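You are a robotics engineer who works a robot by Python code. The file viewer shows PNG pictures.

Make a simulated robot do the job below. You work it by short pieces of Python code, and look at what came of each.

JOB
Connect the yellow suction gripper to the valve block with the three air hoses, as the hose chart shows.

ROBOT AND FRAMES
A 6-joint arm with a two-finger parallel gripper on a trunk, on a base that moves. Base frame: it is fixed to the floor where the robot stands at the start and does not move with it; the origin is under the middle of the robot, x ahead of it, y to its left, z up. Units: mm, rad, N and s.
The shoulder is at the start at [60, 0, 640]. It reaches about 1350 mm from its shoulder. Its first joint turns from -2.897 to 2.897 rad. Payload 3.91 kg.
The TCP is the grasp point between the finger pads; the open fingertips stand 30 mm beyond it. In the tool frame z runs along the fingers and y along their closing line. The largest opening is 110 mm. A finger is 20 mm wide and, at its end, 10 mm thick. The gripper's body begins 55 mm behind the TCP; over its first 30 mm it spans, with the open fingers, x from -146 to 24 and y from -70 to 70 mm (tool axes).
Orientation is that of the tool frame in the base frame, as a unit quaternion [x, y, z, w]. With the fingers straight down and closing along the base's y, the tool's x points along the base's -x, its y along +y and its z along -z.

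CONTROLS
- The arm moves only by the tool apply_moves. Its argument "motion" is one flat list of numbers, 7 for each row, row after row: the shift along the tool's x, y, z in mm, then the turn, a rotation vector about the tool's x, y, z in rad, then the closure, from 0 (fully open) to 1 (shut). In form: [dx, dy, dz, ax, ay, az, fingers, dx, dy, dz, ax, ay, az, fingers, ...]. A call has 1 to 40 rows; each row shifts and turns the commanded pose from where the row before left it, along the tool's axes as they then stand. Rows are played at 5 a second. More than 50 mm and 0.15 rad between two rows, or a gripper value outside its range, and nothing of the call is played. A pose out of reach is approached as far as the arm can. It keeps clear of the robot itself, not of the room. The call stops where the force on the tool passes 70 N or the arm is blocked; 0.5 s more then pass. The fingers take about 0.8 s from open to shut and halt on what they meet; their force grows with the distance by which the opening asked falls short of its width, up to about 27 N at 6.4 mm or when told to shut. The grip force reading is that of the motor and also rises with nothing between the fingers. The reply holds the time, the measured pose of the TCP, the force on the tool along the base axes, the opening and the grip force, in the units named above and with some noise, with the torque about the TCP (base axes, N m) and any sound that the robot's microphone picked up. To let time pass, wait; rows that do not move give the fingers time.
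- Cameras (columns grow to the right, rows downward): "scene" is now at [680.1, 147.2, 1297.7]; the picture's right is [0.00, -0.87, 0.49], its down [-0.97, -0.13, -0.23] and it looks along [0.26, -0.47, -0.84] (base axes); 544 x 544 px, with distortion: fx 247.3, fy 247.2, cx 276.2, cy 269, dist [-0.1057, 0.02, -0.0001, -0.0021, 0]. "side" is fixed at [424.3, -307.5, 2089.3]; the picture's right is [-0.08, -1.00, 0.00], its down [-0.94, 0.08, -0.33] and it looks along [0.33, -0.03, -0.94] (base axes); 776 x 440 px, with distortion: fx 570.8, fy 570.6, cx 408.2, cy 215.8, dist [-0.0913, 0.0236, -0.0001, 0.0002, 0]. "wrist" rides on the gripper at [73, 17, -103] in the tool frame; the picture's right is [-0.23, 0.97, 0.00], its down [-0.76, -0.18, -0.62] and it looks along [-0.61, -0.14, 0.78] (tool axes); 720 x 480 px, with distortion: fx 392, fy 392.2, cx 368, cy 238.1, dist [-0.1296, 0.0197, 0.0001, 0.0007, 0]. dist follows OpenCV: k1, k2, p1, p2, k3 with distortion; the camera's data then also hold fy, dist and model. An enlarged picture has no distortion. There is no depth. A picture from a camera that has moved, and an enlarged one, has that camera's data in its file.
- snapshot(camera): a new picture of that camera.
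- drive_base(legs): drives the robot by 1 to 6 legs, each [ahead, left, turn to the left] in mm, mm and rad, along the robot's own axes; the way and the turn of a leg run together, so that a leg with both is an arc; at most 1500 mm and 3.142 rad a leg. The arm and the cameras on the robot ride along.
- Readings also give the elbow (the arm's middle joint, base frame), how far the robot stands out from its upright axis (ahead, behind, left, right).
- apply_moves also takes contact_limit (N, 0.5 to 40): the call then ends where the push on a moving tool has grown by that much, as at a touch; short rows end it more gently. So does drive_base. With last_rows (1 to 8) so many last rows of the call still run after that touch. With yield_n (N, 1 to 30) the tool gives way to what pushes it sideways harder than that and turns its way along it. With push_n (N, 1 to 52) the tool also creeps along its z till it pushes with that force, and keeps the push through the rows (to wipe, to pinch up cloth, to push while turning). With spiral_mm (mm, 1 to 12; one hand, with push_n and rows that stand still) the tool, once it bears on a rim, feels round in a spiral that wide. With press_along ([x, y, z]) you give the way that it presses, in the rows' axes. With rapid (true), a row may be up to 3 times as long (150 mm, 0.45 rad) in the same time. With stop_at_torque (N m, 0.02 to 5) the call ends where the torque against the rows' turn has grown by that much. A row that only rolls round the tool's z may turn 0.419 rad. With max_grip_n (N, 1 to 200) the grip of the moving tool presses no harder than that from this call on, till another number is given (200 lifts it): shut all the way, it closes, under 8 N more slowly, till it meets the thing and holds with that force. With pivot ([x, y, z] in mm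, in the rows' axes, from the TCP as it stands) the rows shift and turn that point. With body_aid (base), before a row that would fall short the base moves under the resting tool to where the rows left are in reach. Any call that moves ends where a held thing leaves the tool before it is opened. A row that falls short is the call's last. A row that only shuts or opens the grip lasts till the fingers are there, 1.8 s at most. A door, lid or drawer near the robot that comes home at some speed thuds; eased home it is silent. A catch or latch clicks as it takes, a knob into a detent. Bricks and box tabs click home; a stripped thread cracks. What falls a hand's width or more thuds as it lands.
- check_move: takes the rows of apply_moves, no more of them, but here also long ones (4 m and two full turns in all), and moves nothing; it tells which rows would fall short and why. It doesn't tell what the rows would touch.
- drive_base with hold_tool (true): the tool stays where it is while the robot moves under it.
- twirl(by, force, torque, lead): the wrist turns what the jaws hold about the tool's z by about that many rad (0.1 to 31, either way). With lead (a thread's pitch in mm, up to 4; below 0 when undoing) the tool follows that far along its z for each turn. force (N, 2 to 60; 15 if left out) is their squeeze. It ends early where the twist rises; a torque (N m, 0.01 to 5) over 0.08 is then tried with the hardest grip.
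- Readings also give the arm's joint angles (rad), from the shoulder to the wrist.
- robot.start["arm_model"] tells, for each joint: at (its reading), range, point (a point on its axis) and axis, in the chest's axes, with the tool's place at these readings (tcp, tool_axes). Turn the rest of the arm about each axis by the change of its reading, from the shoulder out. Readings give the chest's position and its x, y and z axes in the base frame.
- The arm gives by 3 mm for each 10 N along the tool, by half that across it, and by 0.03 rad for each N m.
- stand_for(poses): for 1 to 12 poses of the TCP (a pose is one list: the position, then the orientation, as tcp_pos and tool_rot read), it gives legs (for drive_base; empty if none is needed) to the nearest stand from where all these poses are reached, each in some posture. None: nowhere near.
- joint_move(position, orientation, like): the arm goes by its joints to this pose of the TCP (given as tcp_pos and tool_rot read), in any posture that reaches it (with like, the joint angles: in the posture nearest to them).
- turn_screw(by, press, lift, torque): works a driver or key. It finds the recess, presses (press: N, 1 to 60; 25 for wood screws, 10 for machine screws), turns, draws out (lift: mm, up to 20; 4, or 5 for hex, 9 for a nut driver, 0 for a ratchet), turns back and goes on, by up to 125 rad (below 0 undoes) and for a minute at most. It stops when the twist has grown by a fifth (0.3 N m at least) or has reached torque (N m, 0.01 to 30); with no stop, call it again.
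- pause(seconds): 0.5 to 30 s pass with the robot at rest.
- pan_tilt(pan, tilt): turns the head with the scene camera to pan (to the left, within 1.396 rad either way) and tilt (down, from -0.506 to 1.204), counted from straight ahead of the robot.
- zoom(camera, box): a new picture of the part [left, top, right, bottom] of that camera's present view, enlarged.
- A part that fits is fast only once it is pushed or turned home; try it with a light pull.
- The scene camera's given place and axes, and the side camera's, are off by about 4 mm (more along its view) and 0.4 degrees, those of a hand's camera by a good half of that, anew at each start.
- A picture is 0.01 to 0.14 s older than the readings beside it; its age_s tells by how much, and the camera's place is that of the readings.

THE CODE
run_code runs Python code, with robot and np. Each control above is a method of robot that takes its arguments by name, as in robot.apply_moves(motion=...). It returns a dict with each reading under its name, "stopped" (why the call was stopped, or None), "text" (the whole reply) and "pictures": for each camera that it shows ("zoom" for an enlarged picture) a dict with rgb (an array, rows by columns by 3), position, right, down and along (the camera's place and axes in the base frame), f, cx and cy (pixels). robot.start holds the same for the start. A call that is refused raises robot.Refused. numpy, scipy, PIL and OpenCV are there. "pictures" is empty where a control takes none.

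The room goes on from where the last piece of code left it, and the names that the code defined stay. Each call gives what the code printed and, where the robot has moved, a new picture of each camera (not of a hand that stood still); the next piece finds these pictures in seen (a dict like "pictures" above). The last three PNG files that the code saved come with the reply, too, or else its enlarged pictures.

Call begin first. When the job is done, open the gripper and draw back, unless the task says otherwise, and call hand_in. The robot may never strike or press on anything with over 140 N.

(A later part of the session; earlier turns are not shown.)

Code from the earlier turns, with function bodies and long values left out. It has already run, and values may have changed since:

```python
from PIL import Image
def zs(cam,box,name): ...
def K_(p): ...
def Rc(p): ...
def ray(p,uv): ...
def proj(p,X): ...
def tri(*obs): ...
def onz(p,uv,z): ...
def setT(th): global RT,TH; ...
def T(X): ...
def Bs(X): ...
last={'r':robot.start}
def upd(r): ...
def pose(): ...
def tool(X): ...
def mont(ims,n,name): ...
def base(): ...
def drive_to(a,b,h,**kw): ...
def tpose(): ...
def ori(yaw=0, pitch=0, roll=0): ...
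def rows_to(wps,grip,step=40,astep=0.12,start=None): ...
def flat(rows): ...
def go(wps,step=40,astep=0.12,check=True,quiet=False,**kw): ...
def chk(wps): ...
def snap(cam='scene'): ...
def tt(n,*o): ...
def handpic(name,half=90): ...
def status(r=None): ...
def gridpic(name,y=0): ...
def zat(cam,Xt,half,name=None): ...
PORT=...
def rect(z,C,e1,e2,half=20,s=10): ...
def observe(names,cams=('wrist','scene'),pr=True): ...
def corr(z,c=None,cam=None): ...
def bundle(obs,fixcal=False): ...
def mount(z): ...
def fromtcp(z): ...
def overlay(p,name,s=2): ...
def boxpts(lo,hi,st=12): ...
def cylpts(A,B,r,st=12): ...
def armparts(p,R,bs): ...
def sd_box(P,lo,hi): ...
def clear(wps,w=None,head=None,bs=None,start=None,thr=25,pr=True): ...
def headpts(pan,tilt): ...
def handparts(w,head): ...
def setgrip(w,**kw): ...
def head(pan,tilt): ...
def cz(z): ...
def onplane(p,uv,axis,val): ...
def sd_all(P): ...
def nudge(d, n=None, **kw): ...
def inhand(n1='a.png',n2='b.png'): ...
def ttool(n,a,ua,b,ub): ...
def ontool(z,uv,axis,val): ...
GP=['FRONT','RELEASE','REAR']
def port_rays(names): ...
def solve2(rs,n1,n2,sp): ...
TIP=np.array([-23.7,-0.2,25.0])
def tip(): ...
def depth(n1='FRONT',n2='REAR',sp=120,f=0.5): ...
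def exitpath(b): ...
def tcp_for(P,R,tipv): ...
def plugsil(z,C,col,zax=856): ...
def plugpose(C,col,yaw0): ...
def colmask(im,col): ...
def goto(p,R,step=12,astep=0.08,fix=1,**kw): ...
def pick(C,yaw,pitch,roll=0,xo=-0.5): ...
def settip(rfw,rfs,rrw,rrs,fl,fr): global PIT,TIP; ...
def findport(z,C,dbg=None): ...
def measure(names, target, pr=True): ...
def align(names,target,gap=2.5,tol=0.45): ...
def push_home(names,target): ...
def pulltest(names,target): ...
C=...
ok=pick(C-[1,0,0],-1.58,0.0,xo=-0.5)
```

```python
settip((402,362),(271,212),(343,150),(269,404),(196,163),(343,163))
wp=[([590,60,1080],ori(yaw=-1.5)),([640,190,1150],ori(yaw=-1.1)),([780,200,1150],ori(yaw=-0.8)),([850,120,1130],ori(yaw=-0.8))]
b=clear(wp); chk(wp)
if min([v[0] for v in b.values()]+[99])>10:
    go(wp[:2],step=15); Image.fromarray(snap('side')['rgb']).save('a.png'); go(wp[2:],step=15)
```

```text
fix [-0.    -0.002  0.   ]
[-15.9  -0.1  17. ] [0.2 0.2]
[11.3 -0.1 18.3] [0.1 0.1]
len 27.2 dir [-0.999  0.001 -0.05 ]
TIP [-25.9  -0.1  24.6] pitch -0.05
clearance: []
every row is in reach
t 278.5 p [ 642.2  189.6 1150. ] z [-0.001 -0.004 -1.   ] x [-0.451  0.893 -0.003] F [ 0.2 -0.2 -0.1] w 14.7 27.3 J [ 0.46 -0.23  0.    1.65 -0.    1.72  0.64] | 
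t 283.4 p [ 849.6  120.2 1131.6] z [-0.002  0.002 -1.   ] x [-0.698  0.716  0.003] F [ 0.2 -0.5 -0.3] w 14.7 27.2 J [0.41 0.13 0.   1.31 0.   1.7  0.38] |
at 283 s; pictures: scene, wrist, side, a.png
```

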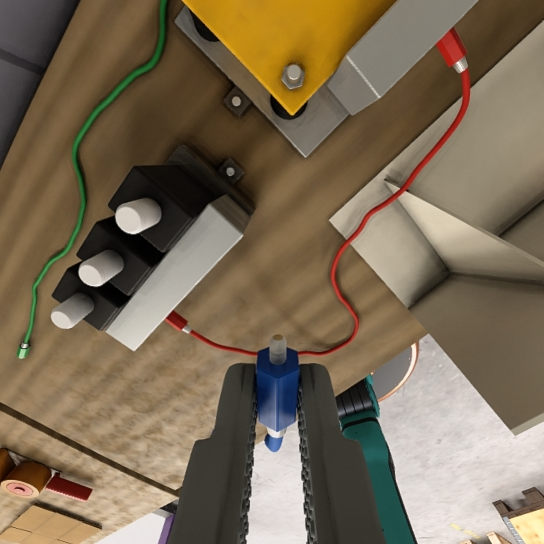

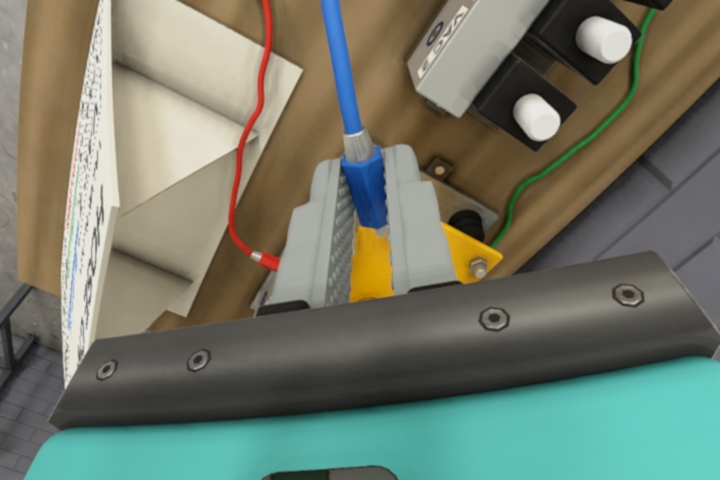

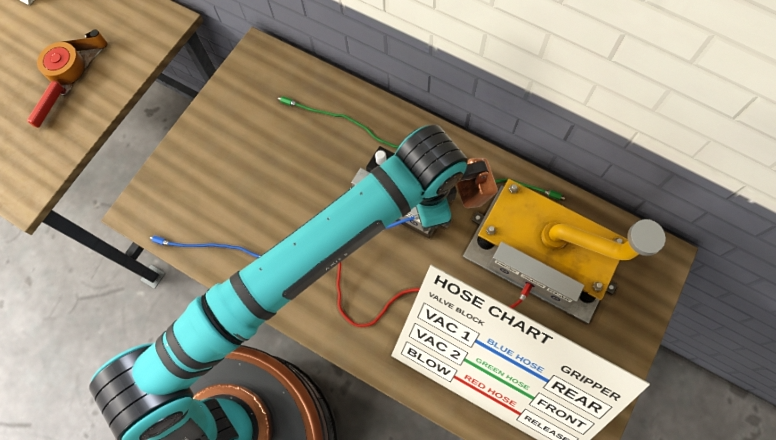

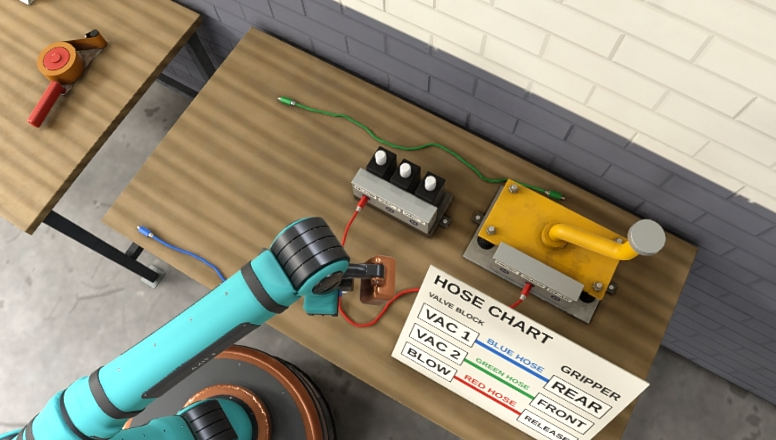

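```python
head(1.39,0.6)
PH=np.array([868,-50,1070.]); RH=ori(yaw=-0.85)
wp=[([858,40,1100],RH),(PH,RH)]
b=clear(wp)
path=[(190,380),(190,0),(190,-430),(300,-680),(545,-785),(815,-775)]
for (a0,b0),(a1,b1) in zip(path[:-1],path[1:]):
    for t in(0,0.33,0.66,1):
        bs=[a0+(a1-a0)*t,b0+(b1-b0)*t,0]; W=PH+[0,0,205]-[bs[0]+60,bs[1],640]
        print(np.round(bs),round(np.linalg.norm(W)),end=' '); clear([(PH,RH)],bs=bs,start=(PH,RH),thr=45)
```

```text
clearance: []
[190 380   0] 985 clearance: [('body', 'chart', 32.9, [868, -50, 1070])]
[190. 255.   0.] 937 clearance: [('body', 'chart', 32.9, [868, -50, 1070])]
[190. 129.   0.] 904 clearance: [('body', 'chart', 32.9, [868, -50, 1070])]
[190   0   0] 887 clearance: [('body', 'chart', 32.9, [868, -50, 1070])]
[190   0   0] 887 clearance: [('body', 'chart', 32.9, [868, -50, 1070])]
[ 190. -142.    0.] 891 clearance: [('body', 'chart', 32.9, [868, -50, 1070])]
[ 190. -284.    0.] 916 clearance: [('body', 'chart', 32.9, [868, -50, 1070])]
[ 190 -430    0] 964 clearance: [('body', 'chart', 32.9, [868, -50, 1070])]
[ 190 -430    0] 964 clearance: [('body', 'chart', 32.9, [868, -50, 1070])]
[ 226. -512.    0.] 977 clearance: [('body', 'chart', 32.9, [868, -50, 1070])]
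[ 263. -595.    0.] 999 clearance: [('body', 'chart', 32.9, [868, -50, 1070])]
[ 300 -680    0] 1029 clearance: [('body', 'chart', 32.9, [868, -50, 1070])]
[ 300 -680    0] 1029 clearance: [('body', 'chart', 32.9, [868, -50, 1070])]
[ 381. -715.    0.] 1014 clearance: [('body', 'chart', 32.9, [868, -50, 1070])]
[ 462. -749.    0.] 1006 clearance: [('body', 'chart', 32.9, [868, -50, 1070])]
[ 545 -785    0] 1006 clearance: [('body', 'chart', 32.9, [868, -50, 1070])]
[ 545 -785    0] 1006 clearance: [('body', 'chart', 32.9, [868, -50, 1070])]
[ 634. -782.    0.] 984 clearance: [('body', 'chart', 32.9, [868, -50, 1070])]
[ 723. -778.    0.] 970 clearance: [('body', 'chart', 32.9, [868, -50, 1070])]
[ 815 -775    0] 964 clearance: [('body', 'chart', 32.9, [868, -50, 1070])]
at 287 s; pictures: scene, wrist, side
```

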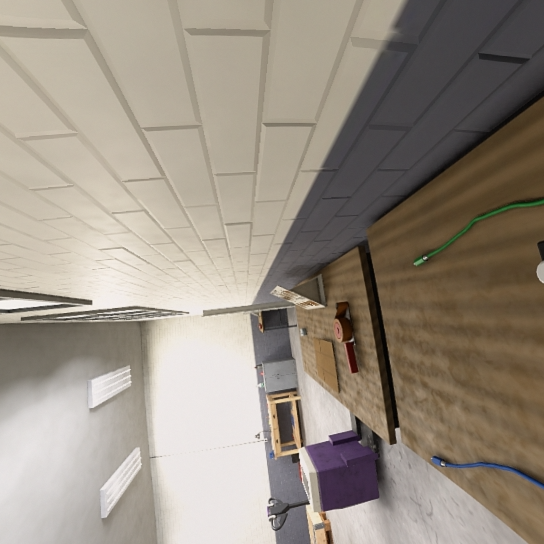

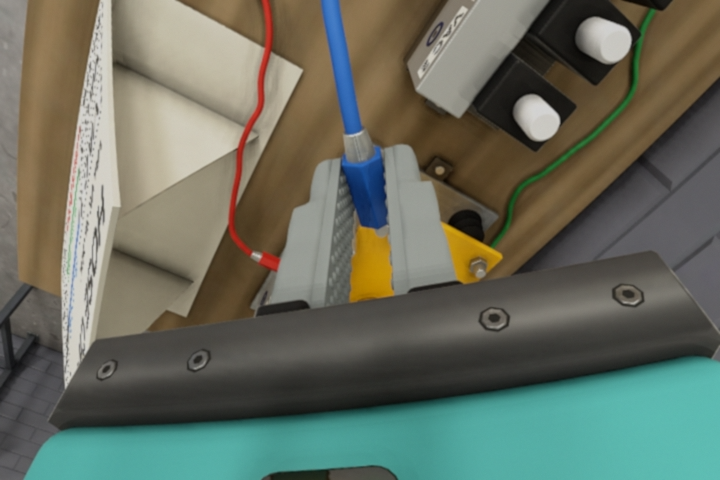

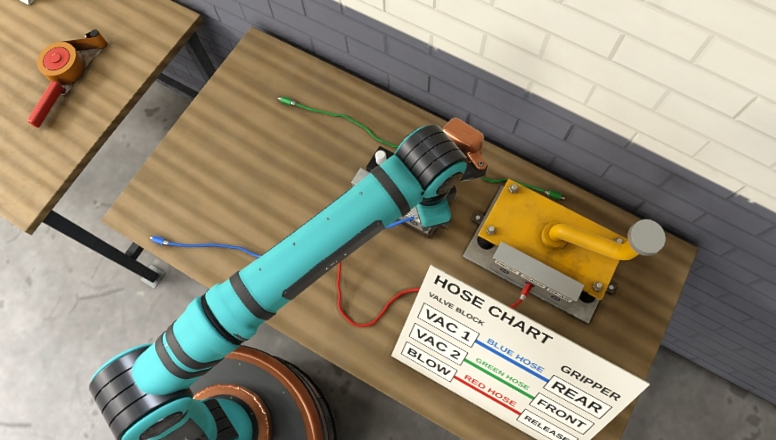

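```python
PH=np.array([878,-50,1075.])
go([([858,40,1100],RH),(PH,RH)],step=15)
def round_trip(pts):
    for a,b in pts:
        r=drive_to(a,b,base()[2],hold_tool=True); p,R=tpose(); print('   tool',p.round(1),np.round(r['joint angles'],2),r['gripper_width'])
        if r['stopped']: print(r['text']); return False
        if np.linalg.norm(p-PH)>6: go([(PH,RH)],step=10)
    return True
ok=round_trip([(183,200),(183,-100),(180,-440)])
```

```text
t 289.7 p [ 878.4  -49.8 1073. ] z [ 0.004 -0.001 -1.   ] x [-0.663  0.748 -0.003] F [ 0.4 -0.7 -0.7] w 14.7 27.0 J [0.6  0.31 0.   1.17 0.   1.65 0.24] | 
drive None [181.75  193.609  -0.002]
   tool [ 878.2  -51.9 1072.6] [0.37 0.15 0.   1.4  0.   1.59 0.47] 14.7
drive None [181.684 -98.83   -0.003]
   tool [ 878.1  -51.3 1073.1] [-0.08  0.07  0.    1.49  0.    1.58  0.92] 14.7
drive None [ 180.204 -437.98     0.002]
   tool [ 877.1  -46.7 1072.5] [-0.55  0.26  0.    1.25 -0.    1.63  1.4 ] 14.7
at 308 s; pictures: scene, wrist, side
```

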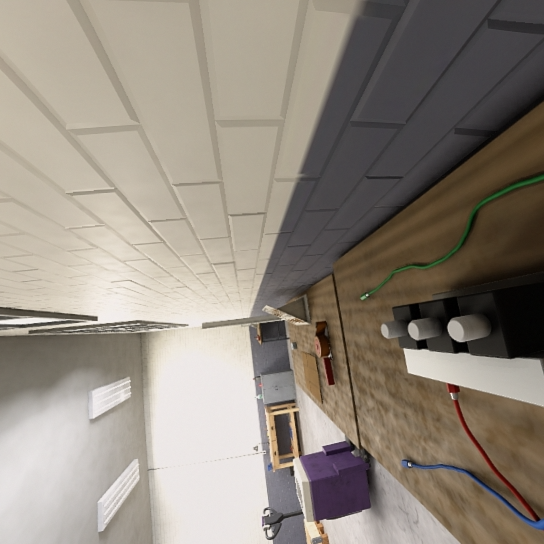

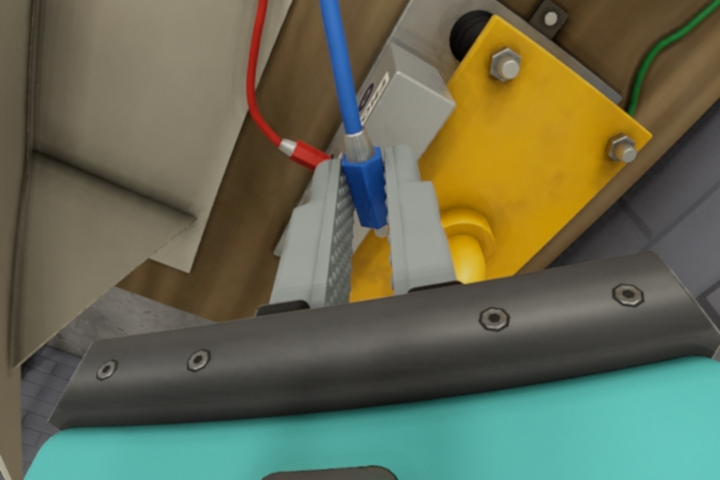

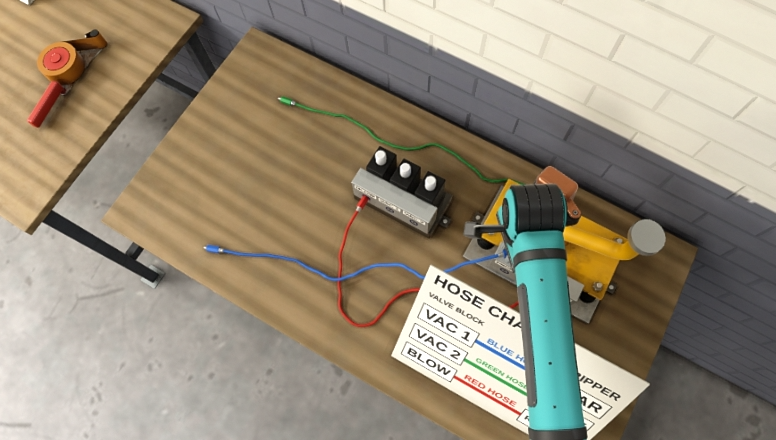

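```python
ok=round_trip([(285,-695),(545,-795),(805,-780)])
Rg=ori(yaw=-0.005,pitch=PIT*0.8)
PRE=tcp_for(PORT['REAR']-[5,0,0],Rg,TIP); print(PRE)
wp=[([862,-120,1015],ori(yaw=-0.85,pitch=-0.03)),([850,-160,975],ori(yaw=-0.8,pitch=-0.03)),([850,-172,945],ori(yaw=-0.55,pitch=-0.04)),(PRE,Rg)]
clear(wp); chk(wp)
clear([(PRE+[15,0,0],Rg)],start=(PRE,Rg))
```

```text
drive None [ 285.257 -694.326   -0.005]
   tool [ 877.8  -48.4 1072.5] [-0.89  0.45  0.    0.97 -0.    1.72  1.73] 14.7
drive None [ 550.921 -792.683   -0.001]
   tool [ 879.9  -47.3 1072.9] [-1.23  0.36  0.    1.11 -0.    1.67  2.07] 14.7
drive None [ 800.727 -781.977   -0.004]
   tool [ 880.5  -49.3 1073.1] [-1.55  0.24  0.    1.27 -0.    1.62  2.39] 14.7
[ 851.042 -178.624  940.941]
clearance: [('head', 'flange', 6.3, [850, -160, 975]), ('fing', 'manif', 9.1, [856, -140, 995]), ('wcam', 'chart', 13.9, [851, -179, 941]), ('head', 'pipe2', 18.7, [850, -173, 944]), ('body', 'chart', 24.5, [859, -130, 1005])]
every row is in reach
clearance: [('fing', 'manif', 3.4, [866, -179, 941]), ('wcam', 'chart', 13.9, [851, -179, 941]), ('head', 'pipe2', 24.8, [866, -179, 941])]
at 326 s; pictures: scene, wrist, side
```

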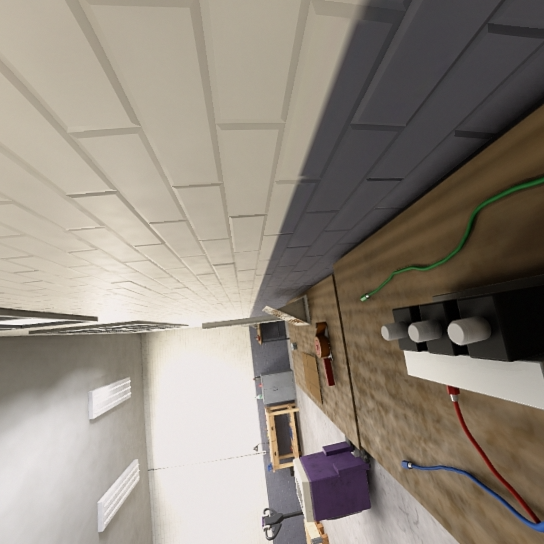

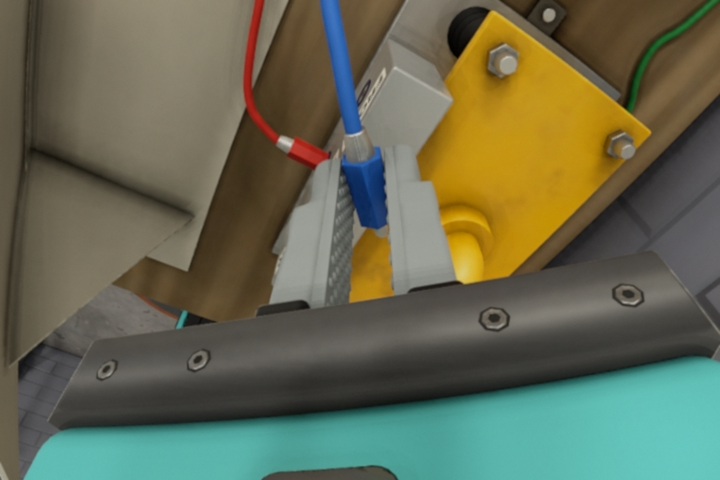

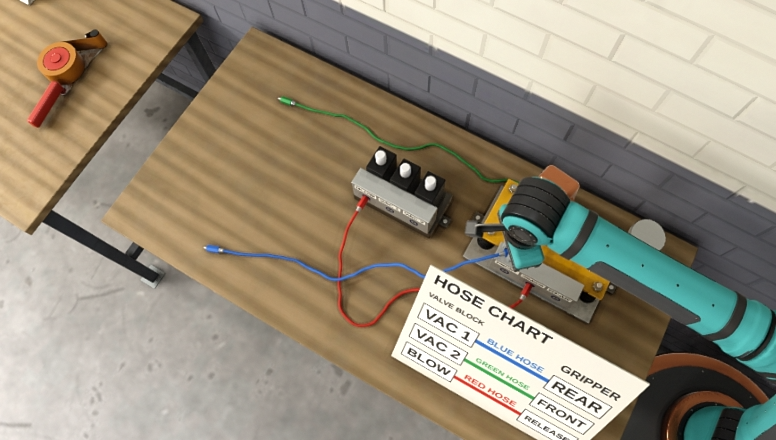

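```python
wp=[([862,-60,1015],ori(yaw=-0.85,pitch=-0.03)),([851,-75,985],ori(yaw=-0.75,pitch=-0.03)),([850,-100,968],ori(yaw=-0.65,pitch=-0.03)),([850,-158,964],ori(yaw=-0.55,pitch=-0.04)),([850,-174,944],ori(yaw=-0.35,pitch=-0.04)),(PRE,Rg)]
b=clear(wp); chk(wp)
if min([v[0] for v in b.values()]+[99])>7:
    r=go(wp[:4],step=10,astep=0.06,contact_limit=5)
```

```text
clearance: [('fing', 'manif', 10.2, [855, -70, 995]), ('wcam', 'chart', 13.9, [851, -179, 941]), ('head', 'pipe2', 20.7, [850, -174, 944]), ('body', 'chart', 23.7, [858, -65, 1005])]
every row is in reach
t 334.9 p [ 848.6 -159.8  963.9] z [-0.035  0.025 -0.999] x [-0.851  0.523  0.043] F [-0.   0.4 -0.1] w 14.7 27.3 J [-1.58  0.04  0.    1.72  0.04  1.35  2.13] |
at 335 s; pictures: scene, wrist, side
```

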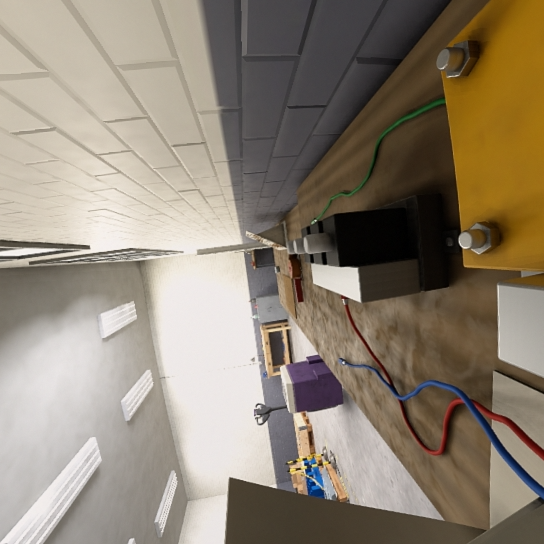

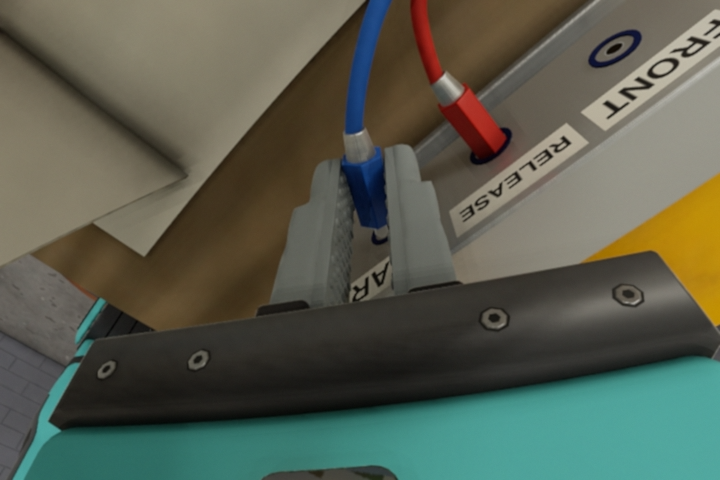

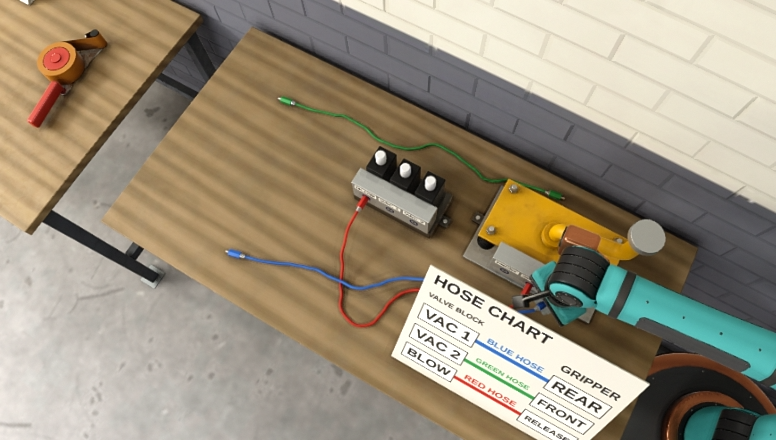

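```python
r=go(wp[4:],step=7,astep=0.05,contact_limit=5)
e,F=measure(GP,'REAR')
za2=zat('wrist',tip()+[3,0,0],50,'a.png')
zw=zat('wrist',tpose()[0]+tpose()[1]@[-5,0,23],70,'b.png')
def ridgepred(z):
    d=np.array([-np.cos(PIT),0,np.sin(PIT)]); dn=np.array([d[2],0,-d[0]]); rf=TIP-9.6*d-8.15*dn
    return proj(cz(z),[z['tcp']+z['R']@rf,z['tcp']+z['R']@(rf-27.2*d)])
print(ridgepred(zw))
```

```text
t 337.9 p [ 852.7 -178.5  941.7] z [-0.038 -0.007 -0.999] x [-0.999  0.008  0.037] F [ 0.3 -0.1  0.8] w 14.7 27.6 J [-1.58  0.03  0.    1.78  0.04  1.34  1.57] | 
[('FRONT', 120), ('REAR', 59)] port [ 881.7 -180.   914.7] [-0.005  0.   ] cost 0.1 err [ 4.44 -1.17 -1.63] F [ 0.1  0.3 -0.1]
[[379.519 355.562]
 [321.486 143.318]]
at 341 s; pictures: scene, wrist, side, a.png, b.png
```

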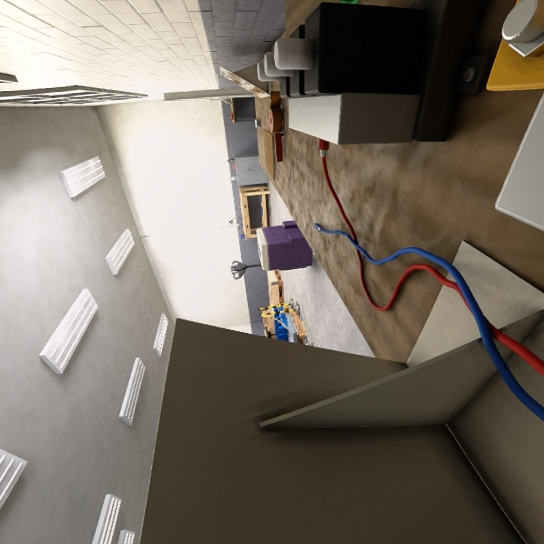

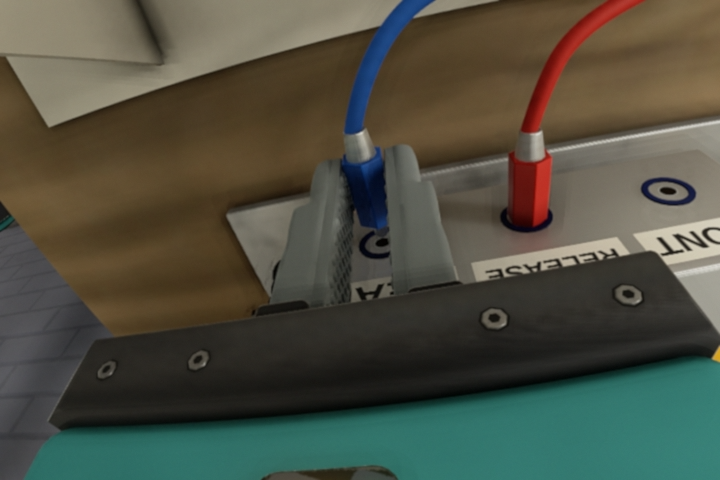

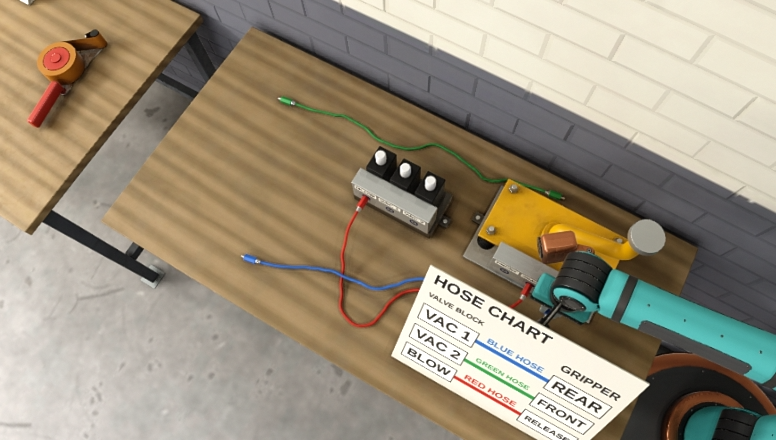

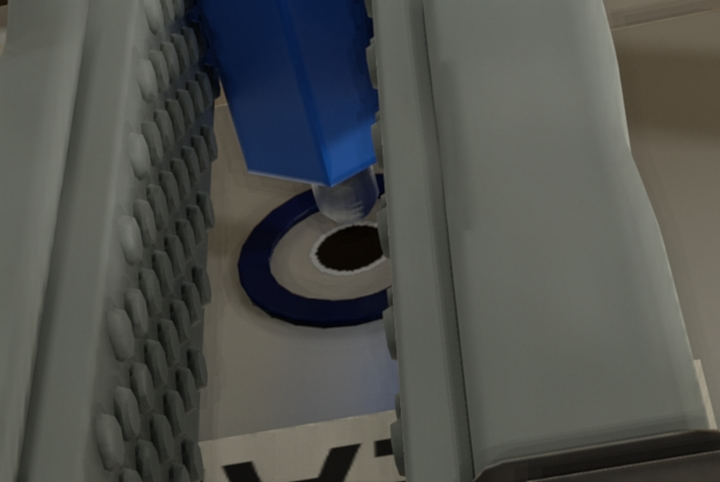

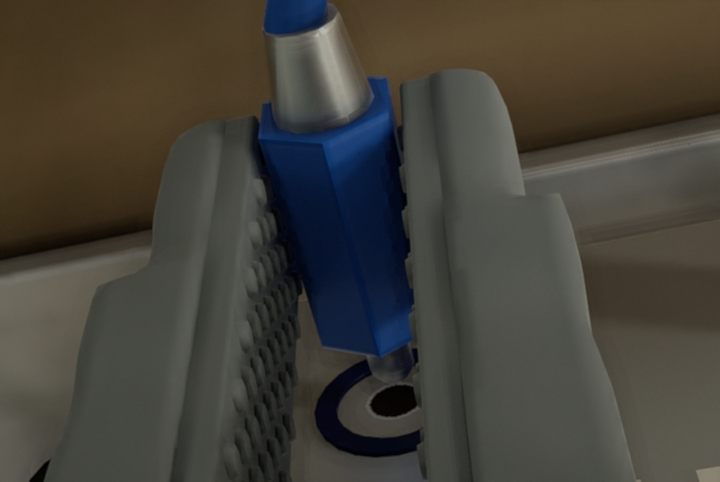

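```python
GN=['FRONT',None,'REAR']
ok,e=align(GN,'REAR',gap=3.0)
za2=zat('wrist',tip()+[3,0,0],50,'a.png')
if ok:
    r=nudge([9,0,0],n=11,contact_limit=5); e,F=measure(GN,'REAR')
    za2=zat('wrist',tip(),50,'b.png')
```

```text
[('FRONT', 120), ('REAR', 60)] port [ 881.6 -180.   914.7] [-0.004 -0.   ] cost 0.1 err [ 4.26 -1.11 -1.59] F [ 0.2  0.  -0.1]
t 343.6 p [ 853.2 -178.2  940.7] z [-0.038 -0.007 -0.999] x [-0.999  0.008  0.037] F [-0.2  0.3 -0.7] w 14.7 26.9 J [-1.58  0.03  0.    1.78  0.04  1.34  1.57] | 
[('FRONT', 120), ('REAR', 58)] port [ 881.4 -178.8  914.8] [-0.005  0.   ] cost 0.0 err [ 3.35 -0.23 -0.2 ] F [ 0.2  0.3 -0.3]
t 347.1 p [ 858.8 -178.1  939.9] z [-0.039 -0.008 -0.999] x [-0.999  0.006  0.039] F [-3.4  0.9 -0.2] w 14.7 27.3 J [-1.56  0.02  0.    1.78  0.04  1.34  1.56] | stopped in row 11: the force on the tool changed by as much as was asked; the commanded pose now lies on the row's line, as far along as the tool got
[('FRONT', 120)] port [ 880.4 -178.5  914.1] [-0.005 -0.   ] cost 0.0 err [-3.25 -0.11 -0.18] F [-2.4  2.6  0.3]
at 348 s; pictures: scene, wrist, side, a.png, b.png
```

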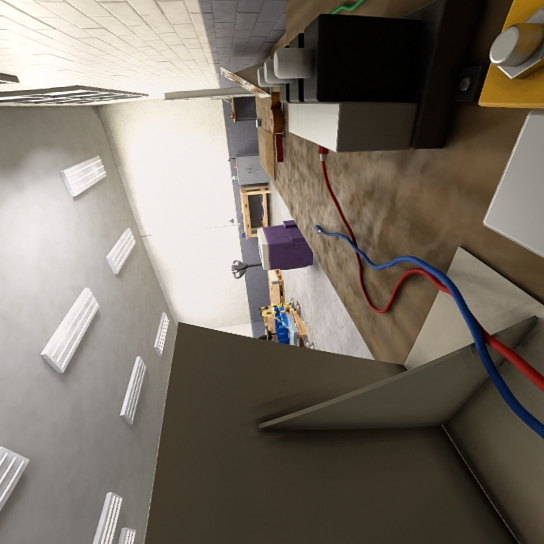

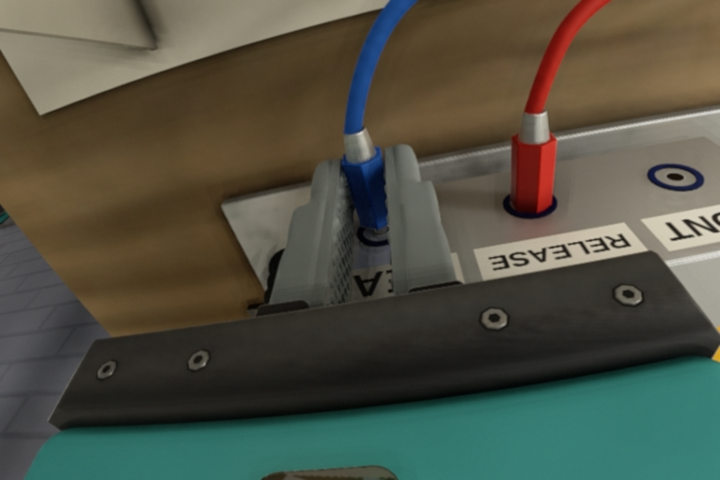

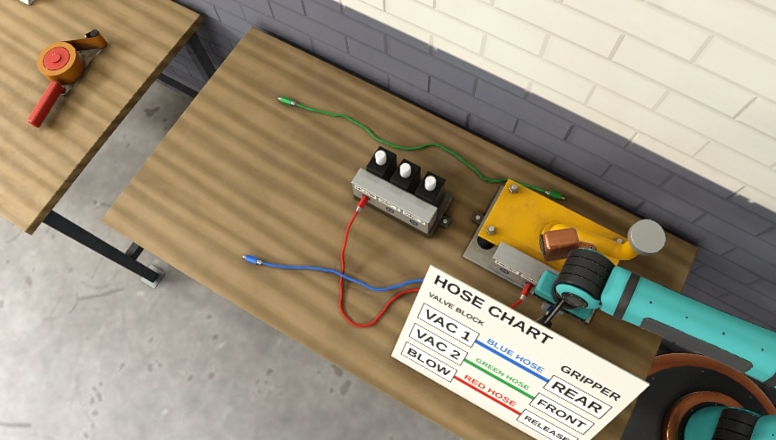

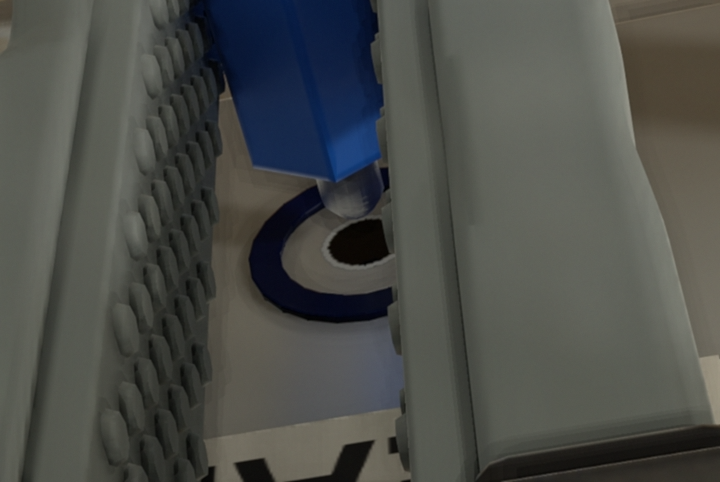

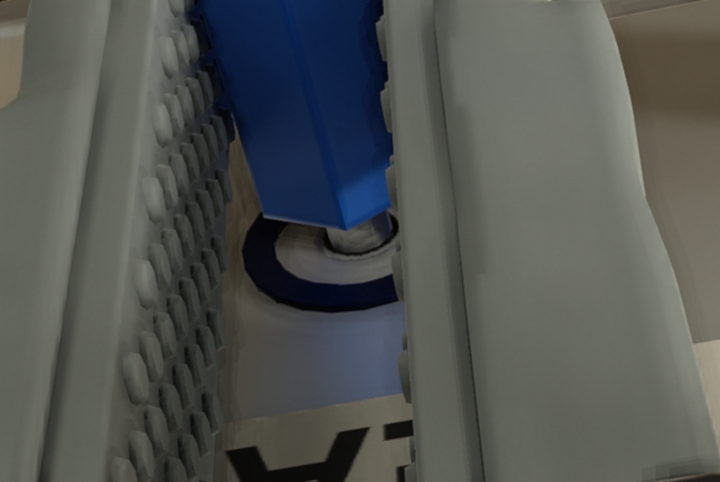

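```python
def push2(names,target):
    snapd=False
    for i in range(12):
        r=nudge([2,0,0],n=3,contact_limit=15); snapd|='snap' in r['text']
        e,F=measure(names,target); snapd|='snap' in last['r']['text']
        if -F[0]>25 or (snapd and -F[0]>18): break
    print('snap',snapd,'depth',-e[0]); return snapd
def pulltest(names,target):
    e0,F=measure(names,target)
    nudge([F[0]/4,0,0],n=4)
    for i in range(6):
        e,F=measure(names,target)
        if F[0]>4.0: break
        nudge([-1.0,0,0],n=2)
    print('pull',F[0].round(1),'moved',(e[0]-e0[0]).round(2)); zat('wrist',tip()-[8,0,0],60,'b.png')
    nudge([(F[0]+3)/3.5,0,0],n=3); return F[0]>4 and abs(e[0]-e0[0])<1.0
ok=push2(GN,'REAR'); za2=zat('wrist',tip()-[8,0,0],60,'a.png')
if ok: print(pulltest(GN,'REAR'))
```

```text
t 348.6 p [ 859.4 -178.1  940. ] z [-0.044 -0.005 -0.999] x [-0.999  0.004  0.044] F [-5.7  2.1  0.4] w 14.7 26.9 J [-1.56  0.02  0.    1.78  0.04  1.34  1.56] | 
[('FRONT', 120)] port [ 880.4 -178.6  914. ] [-0.005 -0.   ] cost 0.1 err [-3.84 -0.13 -0.24] F [-6.1  2.3  0.4]
t 349.9 p [ 861.  -178.8  940.9] z [-0.046 -0.006 -0.999] x [-0.999  0.006  0.046] F [-9.   3.  -0.8] w 14.7 27.1 J [-1.56  0.02  0.    1.78  0.04  1.34  1.55] | 
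[('FRONT', 120)] port [ 881.1 -179.4  915.3] [-0.005  0.   ] cost 0.0 err [-4.62 -0.32  0.19] F [-8.9  3.2  0.6]
t 351.2 p [ 861.4 -179.1  941.7] z [-0.049 -0.004 -0.999] x [-0.999  0.004  0.049] F [-11.9   5.    0.2] w 14.7 27.1 J [-1.56  0.02  0.    1.78  0.05  1.33  1.55] | 
[('FRONT', 120)] port [ 880.9 -179.1  914.9] [-0.005 -0.   ] cost 0.0 err [-5.25  0.26 -0.96] F [-11.7   4.7   0.3]
t 352.6 p [ 864.7 -178.8  941. ] z [-0.048 -0.008 -0.999] x [-0.999  0.004  0.048] F [-9.8  2.6  2.9] w 14.7 27.1 J [-1.55  0.02  0.    1.78  0.05  1.34  1.55] | 
[('FRONT', 120)] port [ 881.2 -179.8  915.3] [-0.005 -0.   ] cost 0.0 err [-8.29 -0.51  0.07] F [-9.5  2.2  2.6]
t 354.0 p [ 865.8 -179.3  940. ] z [-0.046 -0.008 -0.999] x [-0.999  0.006  0.046] F [-10.8   0.7   2.2] w 14.7 27.1 J [-1.55  0.02  0.    1.78  0.05  1.34  1.54] | heard: snap
[('FRONT', 120)] port [ 880.7 -179.9  914. ] [-0.005 -0.   ] cost 0.1 err [-9.76 -0.2  -0.16] F [-11.    0.9   2.8]
t 355.4 p [ 865.9 -179.3  940. ] z [-0.048 -0.006 -0.999] x [-0.999  0.004  0.048] F [-17.1   0.4   2.4] w 14.7 26.7 J [-1.55  0.02  0.    1.78  0.05  1.34  1.54] | 
[('FRONT', 120)] port [ 880.7 -179.8  914. ] [-0.005 -0.   ] cost 0.1 err [-9.85 -0.14 -0.14] F [-17.5   1.6   3. ]
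t 356.9 p [ 866.  -179.4  940.1] z [-0.05  -0.    -0.999] x [-0.999  0.004  0.05 ] F [-23.8   1.9   2.8] w 14.7 27.4 J [-1.54  0.02  0.    1.78  0.05  1.34  1.54] | 
[('FRONT', 120)] port [ 880.9 -179.6  914.6] [-0.005 -0.   ] cost 0.0 err [-9.87 -0.12  0.44] F [-24.4   1.    2.3]
snap True depth 9.86868406851113
[('FRONT', 120)] port [ 880.7 -179.7  914.1] [-0.005 -0.   ] cost 0.0 err [-9.9  -0.1   0.08] F [-25.1   0.7   2.9]
t 358.9 p [ 865.9 -179.3  939.8] z [-0.045 -0.003 -0.999] x [-0.999  0.006  0.045] F [-9.1  2.7 -0.5] w 14.7 27.1 J [-1.55  0.02  0.    1.78  0.05  1.34  1.54] | 
[('FRONT', 120)] port [ 880.6 -179.8  913.8] [-0.005 -0.   ] cost 0.1 err [-10.05  -0.12  -0.19] F [-6.7  2.7  0.4]
t 359.9 p [ 865.8 -179.4  939.7] z [-0.043 -0.004 -0.999] x [-0.999  0.004  0.042] F [-2.7  5.6  0.5] w 14.7 26.8 J [-1.55  0.02  0.    1.79  0.04  1.33  1.55] | 
[('FRONT', 120)] port [ 880.8 -179.8  914.2] [-0.005 -0.   ] cost 0.0 err [-9.94 -0.15  0.1 ] F [-3.7  5.2 -0.1]
t 360.9 p [ 865.8 -179.4  939.7] z [-0.039 -0.003 -0.999] x [-0.999  0.004  0.039] F [-0.4  4.9  0.1] w 14.7 27.1 J [-1.55  0.02  0.    1.79  0.04  1.33  1.55] | 
[('FRONT', 120)] port [ 880.7 -179.9  914. ] [-0.005 -0.   ] cost 0.1 err [-9.99 -0.19 -0.08] F [-1.2  5.2  0. ]
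t 362.1 p [ 865.7 -179.4  939.6] z [-0.036 -0.005 -0.999] x [-0.999  0.004  0.036] F [5.5 3.1 0.4] w 14.7 27.2 J [-1.56  0.02  0.    1.79  0.04  1.33  1.55] | 
[('FRONT', 120)] port [ 880.8 -179.9  914.3] [-0.005 -0.   ] cost 0.0 err [-9.89 -0.21  0.26] F [ 5.2  3.5 -0.1]
pull 5.2 moved 0.02
t 363.5 p [ 865.7 -179.5  939.6] z [-0.039 -0.003 -0.999] x [-0.999  0.004  0.039] F [-1.5  3.2  0.4] w 14.7 26.9 J [-1.55  0.02  0.    1.79  0.04  1.33  1.55] | 
True
at 364 s; pictures: scene, wrist, side, a.png, b.png
```

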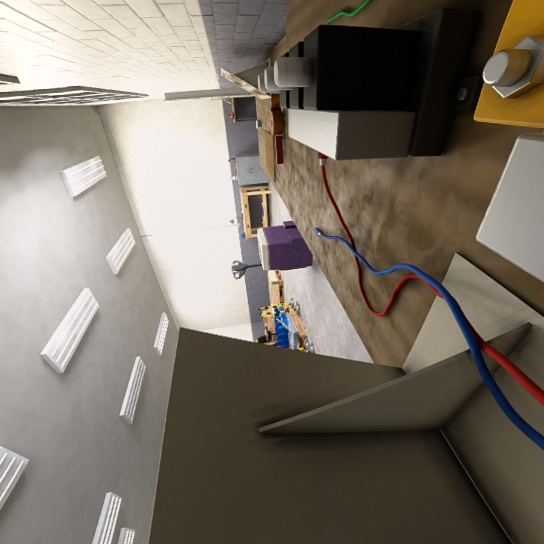

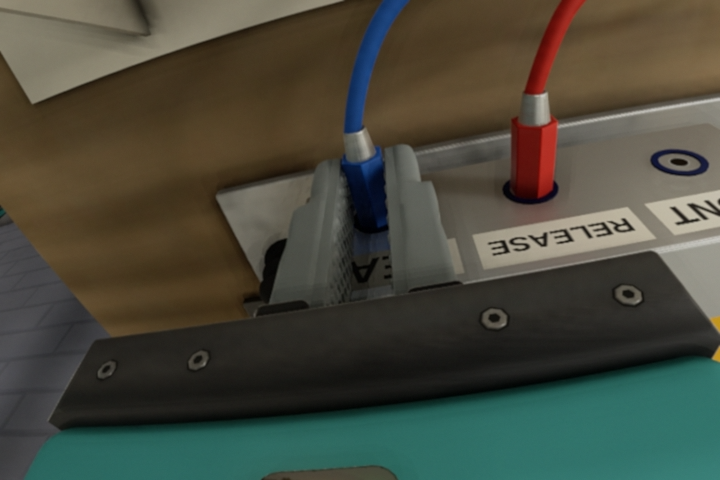

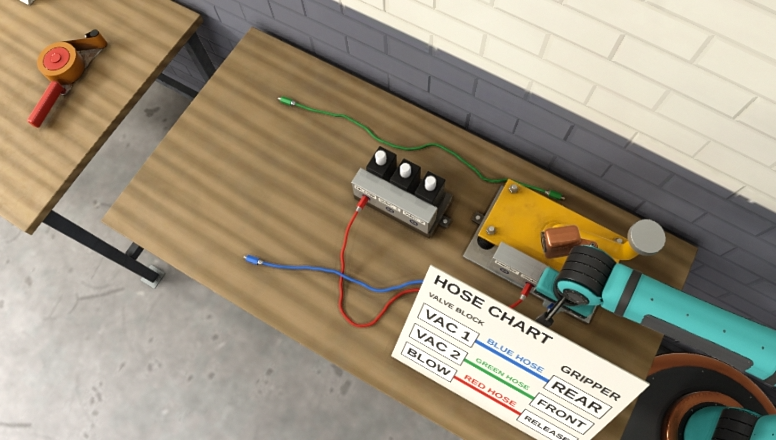

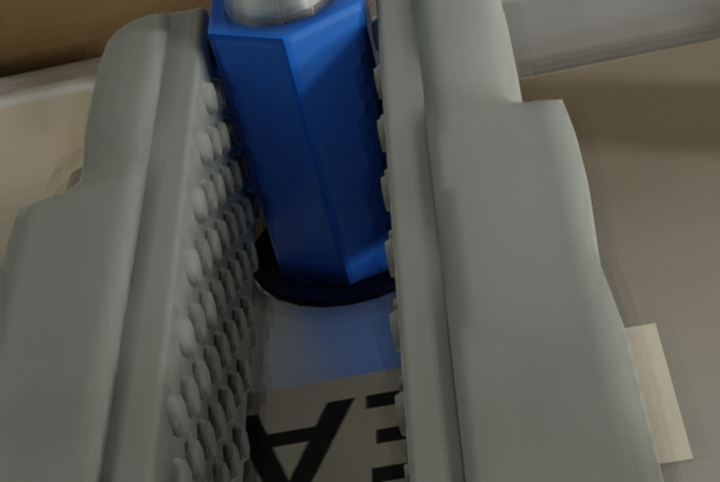

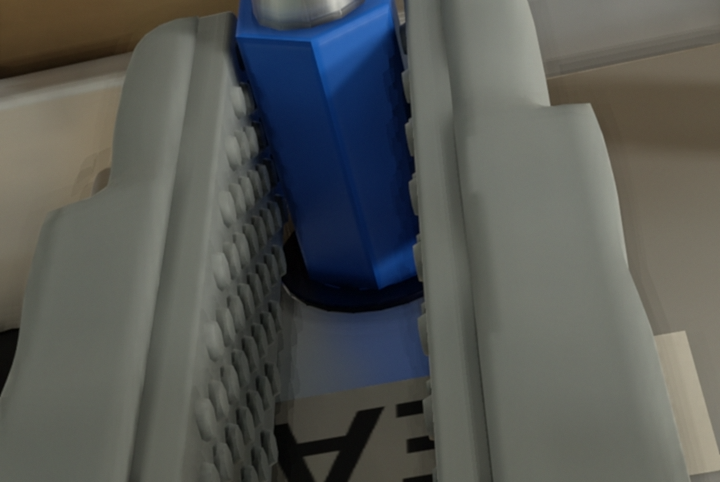

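```python
setgrip(25); status(); b=-179.5
wp=[([863,b,941],ori(pitch=-0.04)),([863,b,961],ori(pitch=-0.06)),([858,b+14,970],ori(yaw=-0.35,pitch=-0.07)),([857,-120,982],ori(yaw=-0.5,pitch=-0.07)),([863,-95,1003],ori(yaw=-0.65,pitch=-0.07)),([885,-80,1040],ori(yaw=-0.6,pitch=-0.03)),([885,-60,1160],ori(yaw=-0.4))]
bb=clear(wp)
if min([v[0] for k,v in bb.items() if k!=('fing','manif')]+[99])>9:
    r=go(wp[:6],step=10,astep=0.06,contact_limit=5)
    if not r['stopped']:
        go(wp[6:],step=25); head(0,0.3)
```

```text
t 364.1 p [ 866.3 -178.6  939.6] z [-0.042 -0.006 -0.999] x [-0.999  0.008  0.042] F [ 0.1 -0.4  0.5] w 24.7 0.0 J [-1.55  0.02  0.    1.78  0.04  1.34  1.55] | mean force: [-0.42, 0.75, 0.19]
clearance: [('fing', 'manif', 3.0, [866, -179, 940]), ('wcam', 'chart', 13.2, [857, -120, 982]), ('head', 'flange', 15.7, [859, -168, 968]), ('head', 'pipe2', 23.2, [866, -179, 940])]
t 372.1 p [ 885.3  -79.7 1039.3] z [-0.02   0.012 -1.   ] x [-0.826  0.563  0.023] F [-0.2 -0.  -0.2] w 24.7 0.0 J [-1.53  0.18  0.    1.42  0.02  1.53  2.13] | 
t 373.7 p [ 884.3  -61.4 1159.8] z [-0.006  0.003 -1.   ] x [-0.921  0.39   0.007] F [ 0.1  0.3 -0.8] w 24.7 0.0 J [-1.54  0.25  0.    1.09  0.    1.78  1.94] |
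at 377 s; pictures: scene, wrist, side
```

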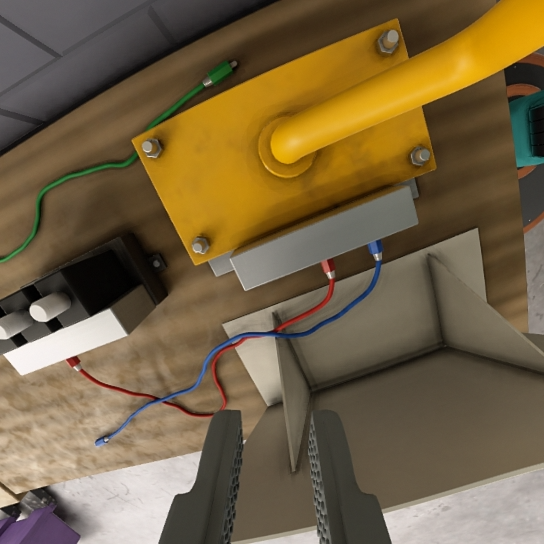

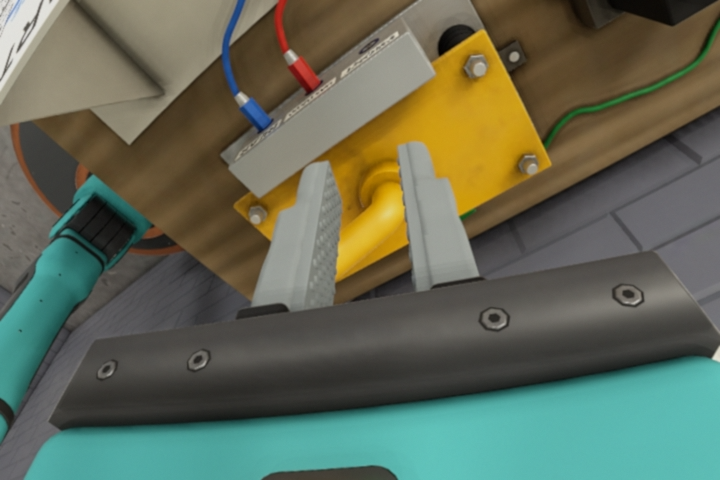

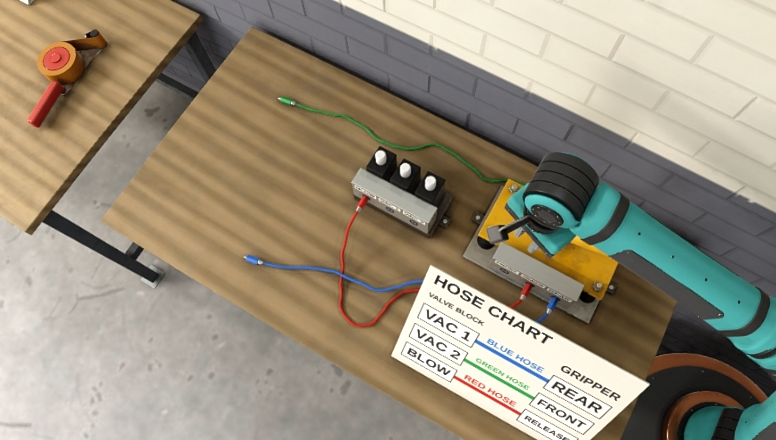

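```python
def back_to_front(bf=380):
    wp=[([860,-130,1260],ori(yaw=0.3)),([860,-270,1280],ori(yaw=np.pi/2,pitch=0.1))]
    clear(wp);go(wp)
    drive_to(175,-800,0)
    bs=base(); c=np.array([bs[0]+60,bs[1],1280.])
    wp=[(c+480*np.array([np.cos(t),np.sin(t),0]),ori(yaw=t,pitch=0.1)) for t in(1.1,0.6,0.0)]
    clear(wp);go(wp)
    drive_to(175,bf,0); status()
back_to_front()
s=snap('side'); C=T(onz(s,(251,260),856)); d=T(onz(s,(243,257),856))-T(onz(s,(262,263),856)); y0=np.arctan2(d[1],d[0]); print(C,y0)
setgrip(32); head(0,0.4)
R=ori(yaw=y0,pitch=0.2); wp=[([C[0],C[1],1100],R),(tcp_for(C,R,[0,0,100]),R)]
clear(wp); go(wp)
C,y0,za,zb=plugpose(C,'blue',y0)
```

```text
clearance: []
t 380.9 p [ 860.4 -270.8 1279.1] z [ 0.002  0.105 -0.994] x [ 0.003 -0.994 -0.105] F [-0.3  0.6  0.3] w 24.7 0.1 J [-1.58 -0.08  0.    1.26 -0.    1.85  0.  ] | 
drive None [ 179.834 -804.806    0.004]
clearance: []
t 389.8 p [ 719.5 -806.4 1280.3] z [ 0.099 -0.003 -0.995] x [-0.995 -0.002 -0.099] F [-0.7 -0.2  0.1] w 24.7 0.1 J [ 0.   -0.13  0.    1.31 -0.    1.86 -0.  ] | 
drive None [179.664 380.676   0.008]
t 395.8 p [ 714.4  381.7 1278.8] z [ 0.099 -0.003 -0.995] x [-0.995 -0.002 -0.099] F [-0.3 -0.4 -0.8] w 24.7 0.0 J [ 0.   -0.13  0.    1.31 -0.    1.86 -0.  ] | 
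[640.386 449.665 856.   ] 1.7771991151980386
clearance: []
t 401.9 p [645.  430.4 953.9] z [-0.04   0.192 -0.98 ] x [ 0.201 -0.96  -0.197] F [-0.7 -0.8 -0.7] w 31.4 0.1 J [-0.02 -0.3   0.    2.07  0.2   1.41 -1.79] | 
plug [647.4 443.8 860.7] [0.8 0.8] single [648.2 446.8 856. ] [647.  442.2 856. ] yaw [1.733 1.743] size [14.8 30.3] [14.2 30.9]
at 402 s; pictures: scene, wrist, side, a.png, b.png
```

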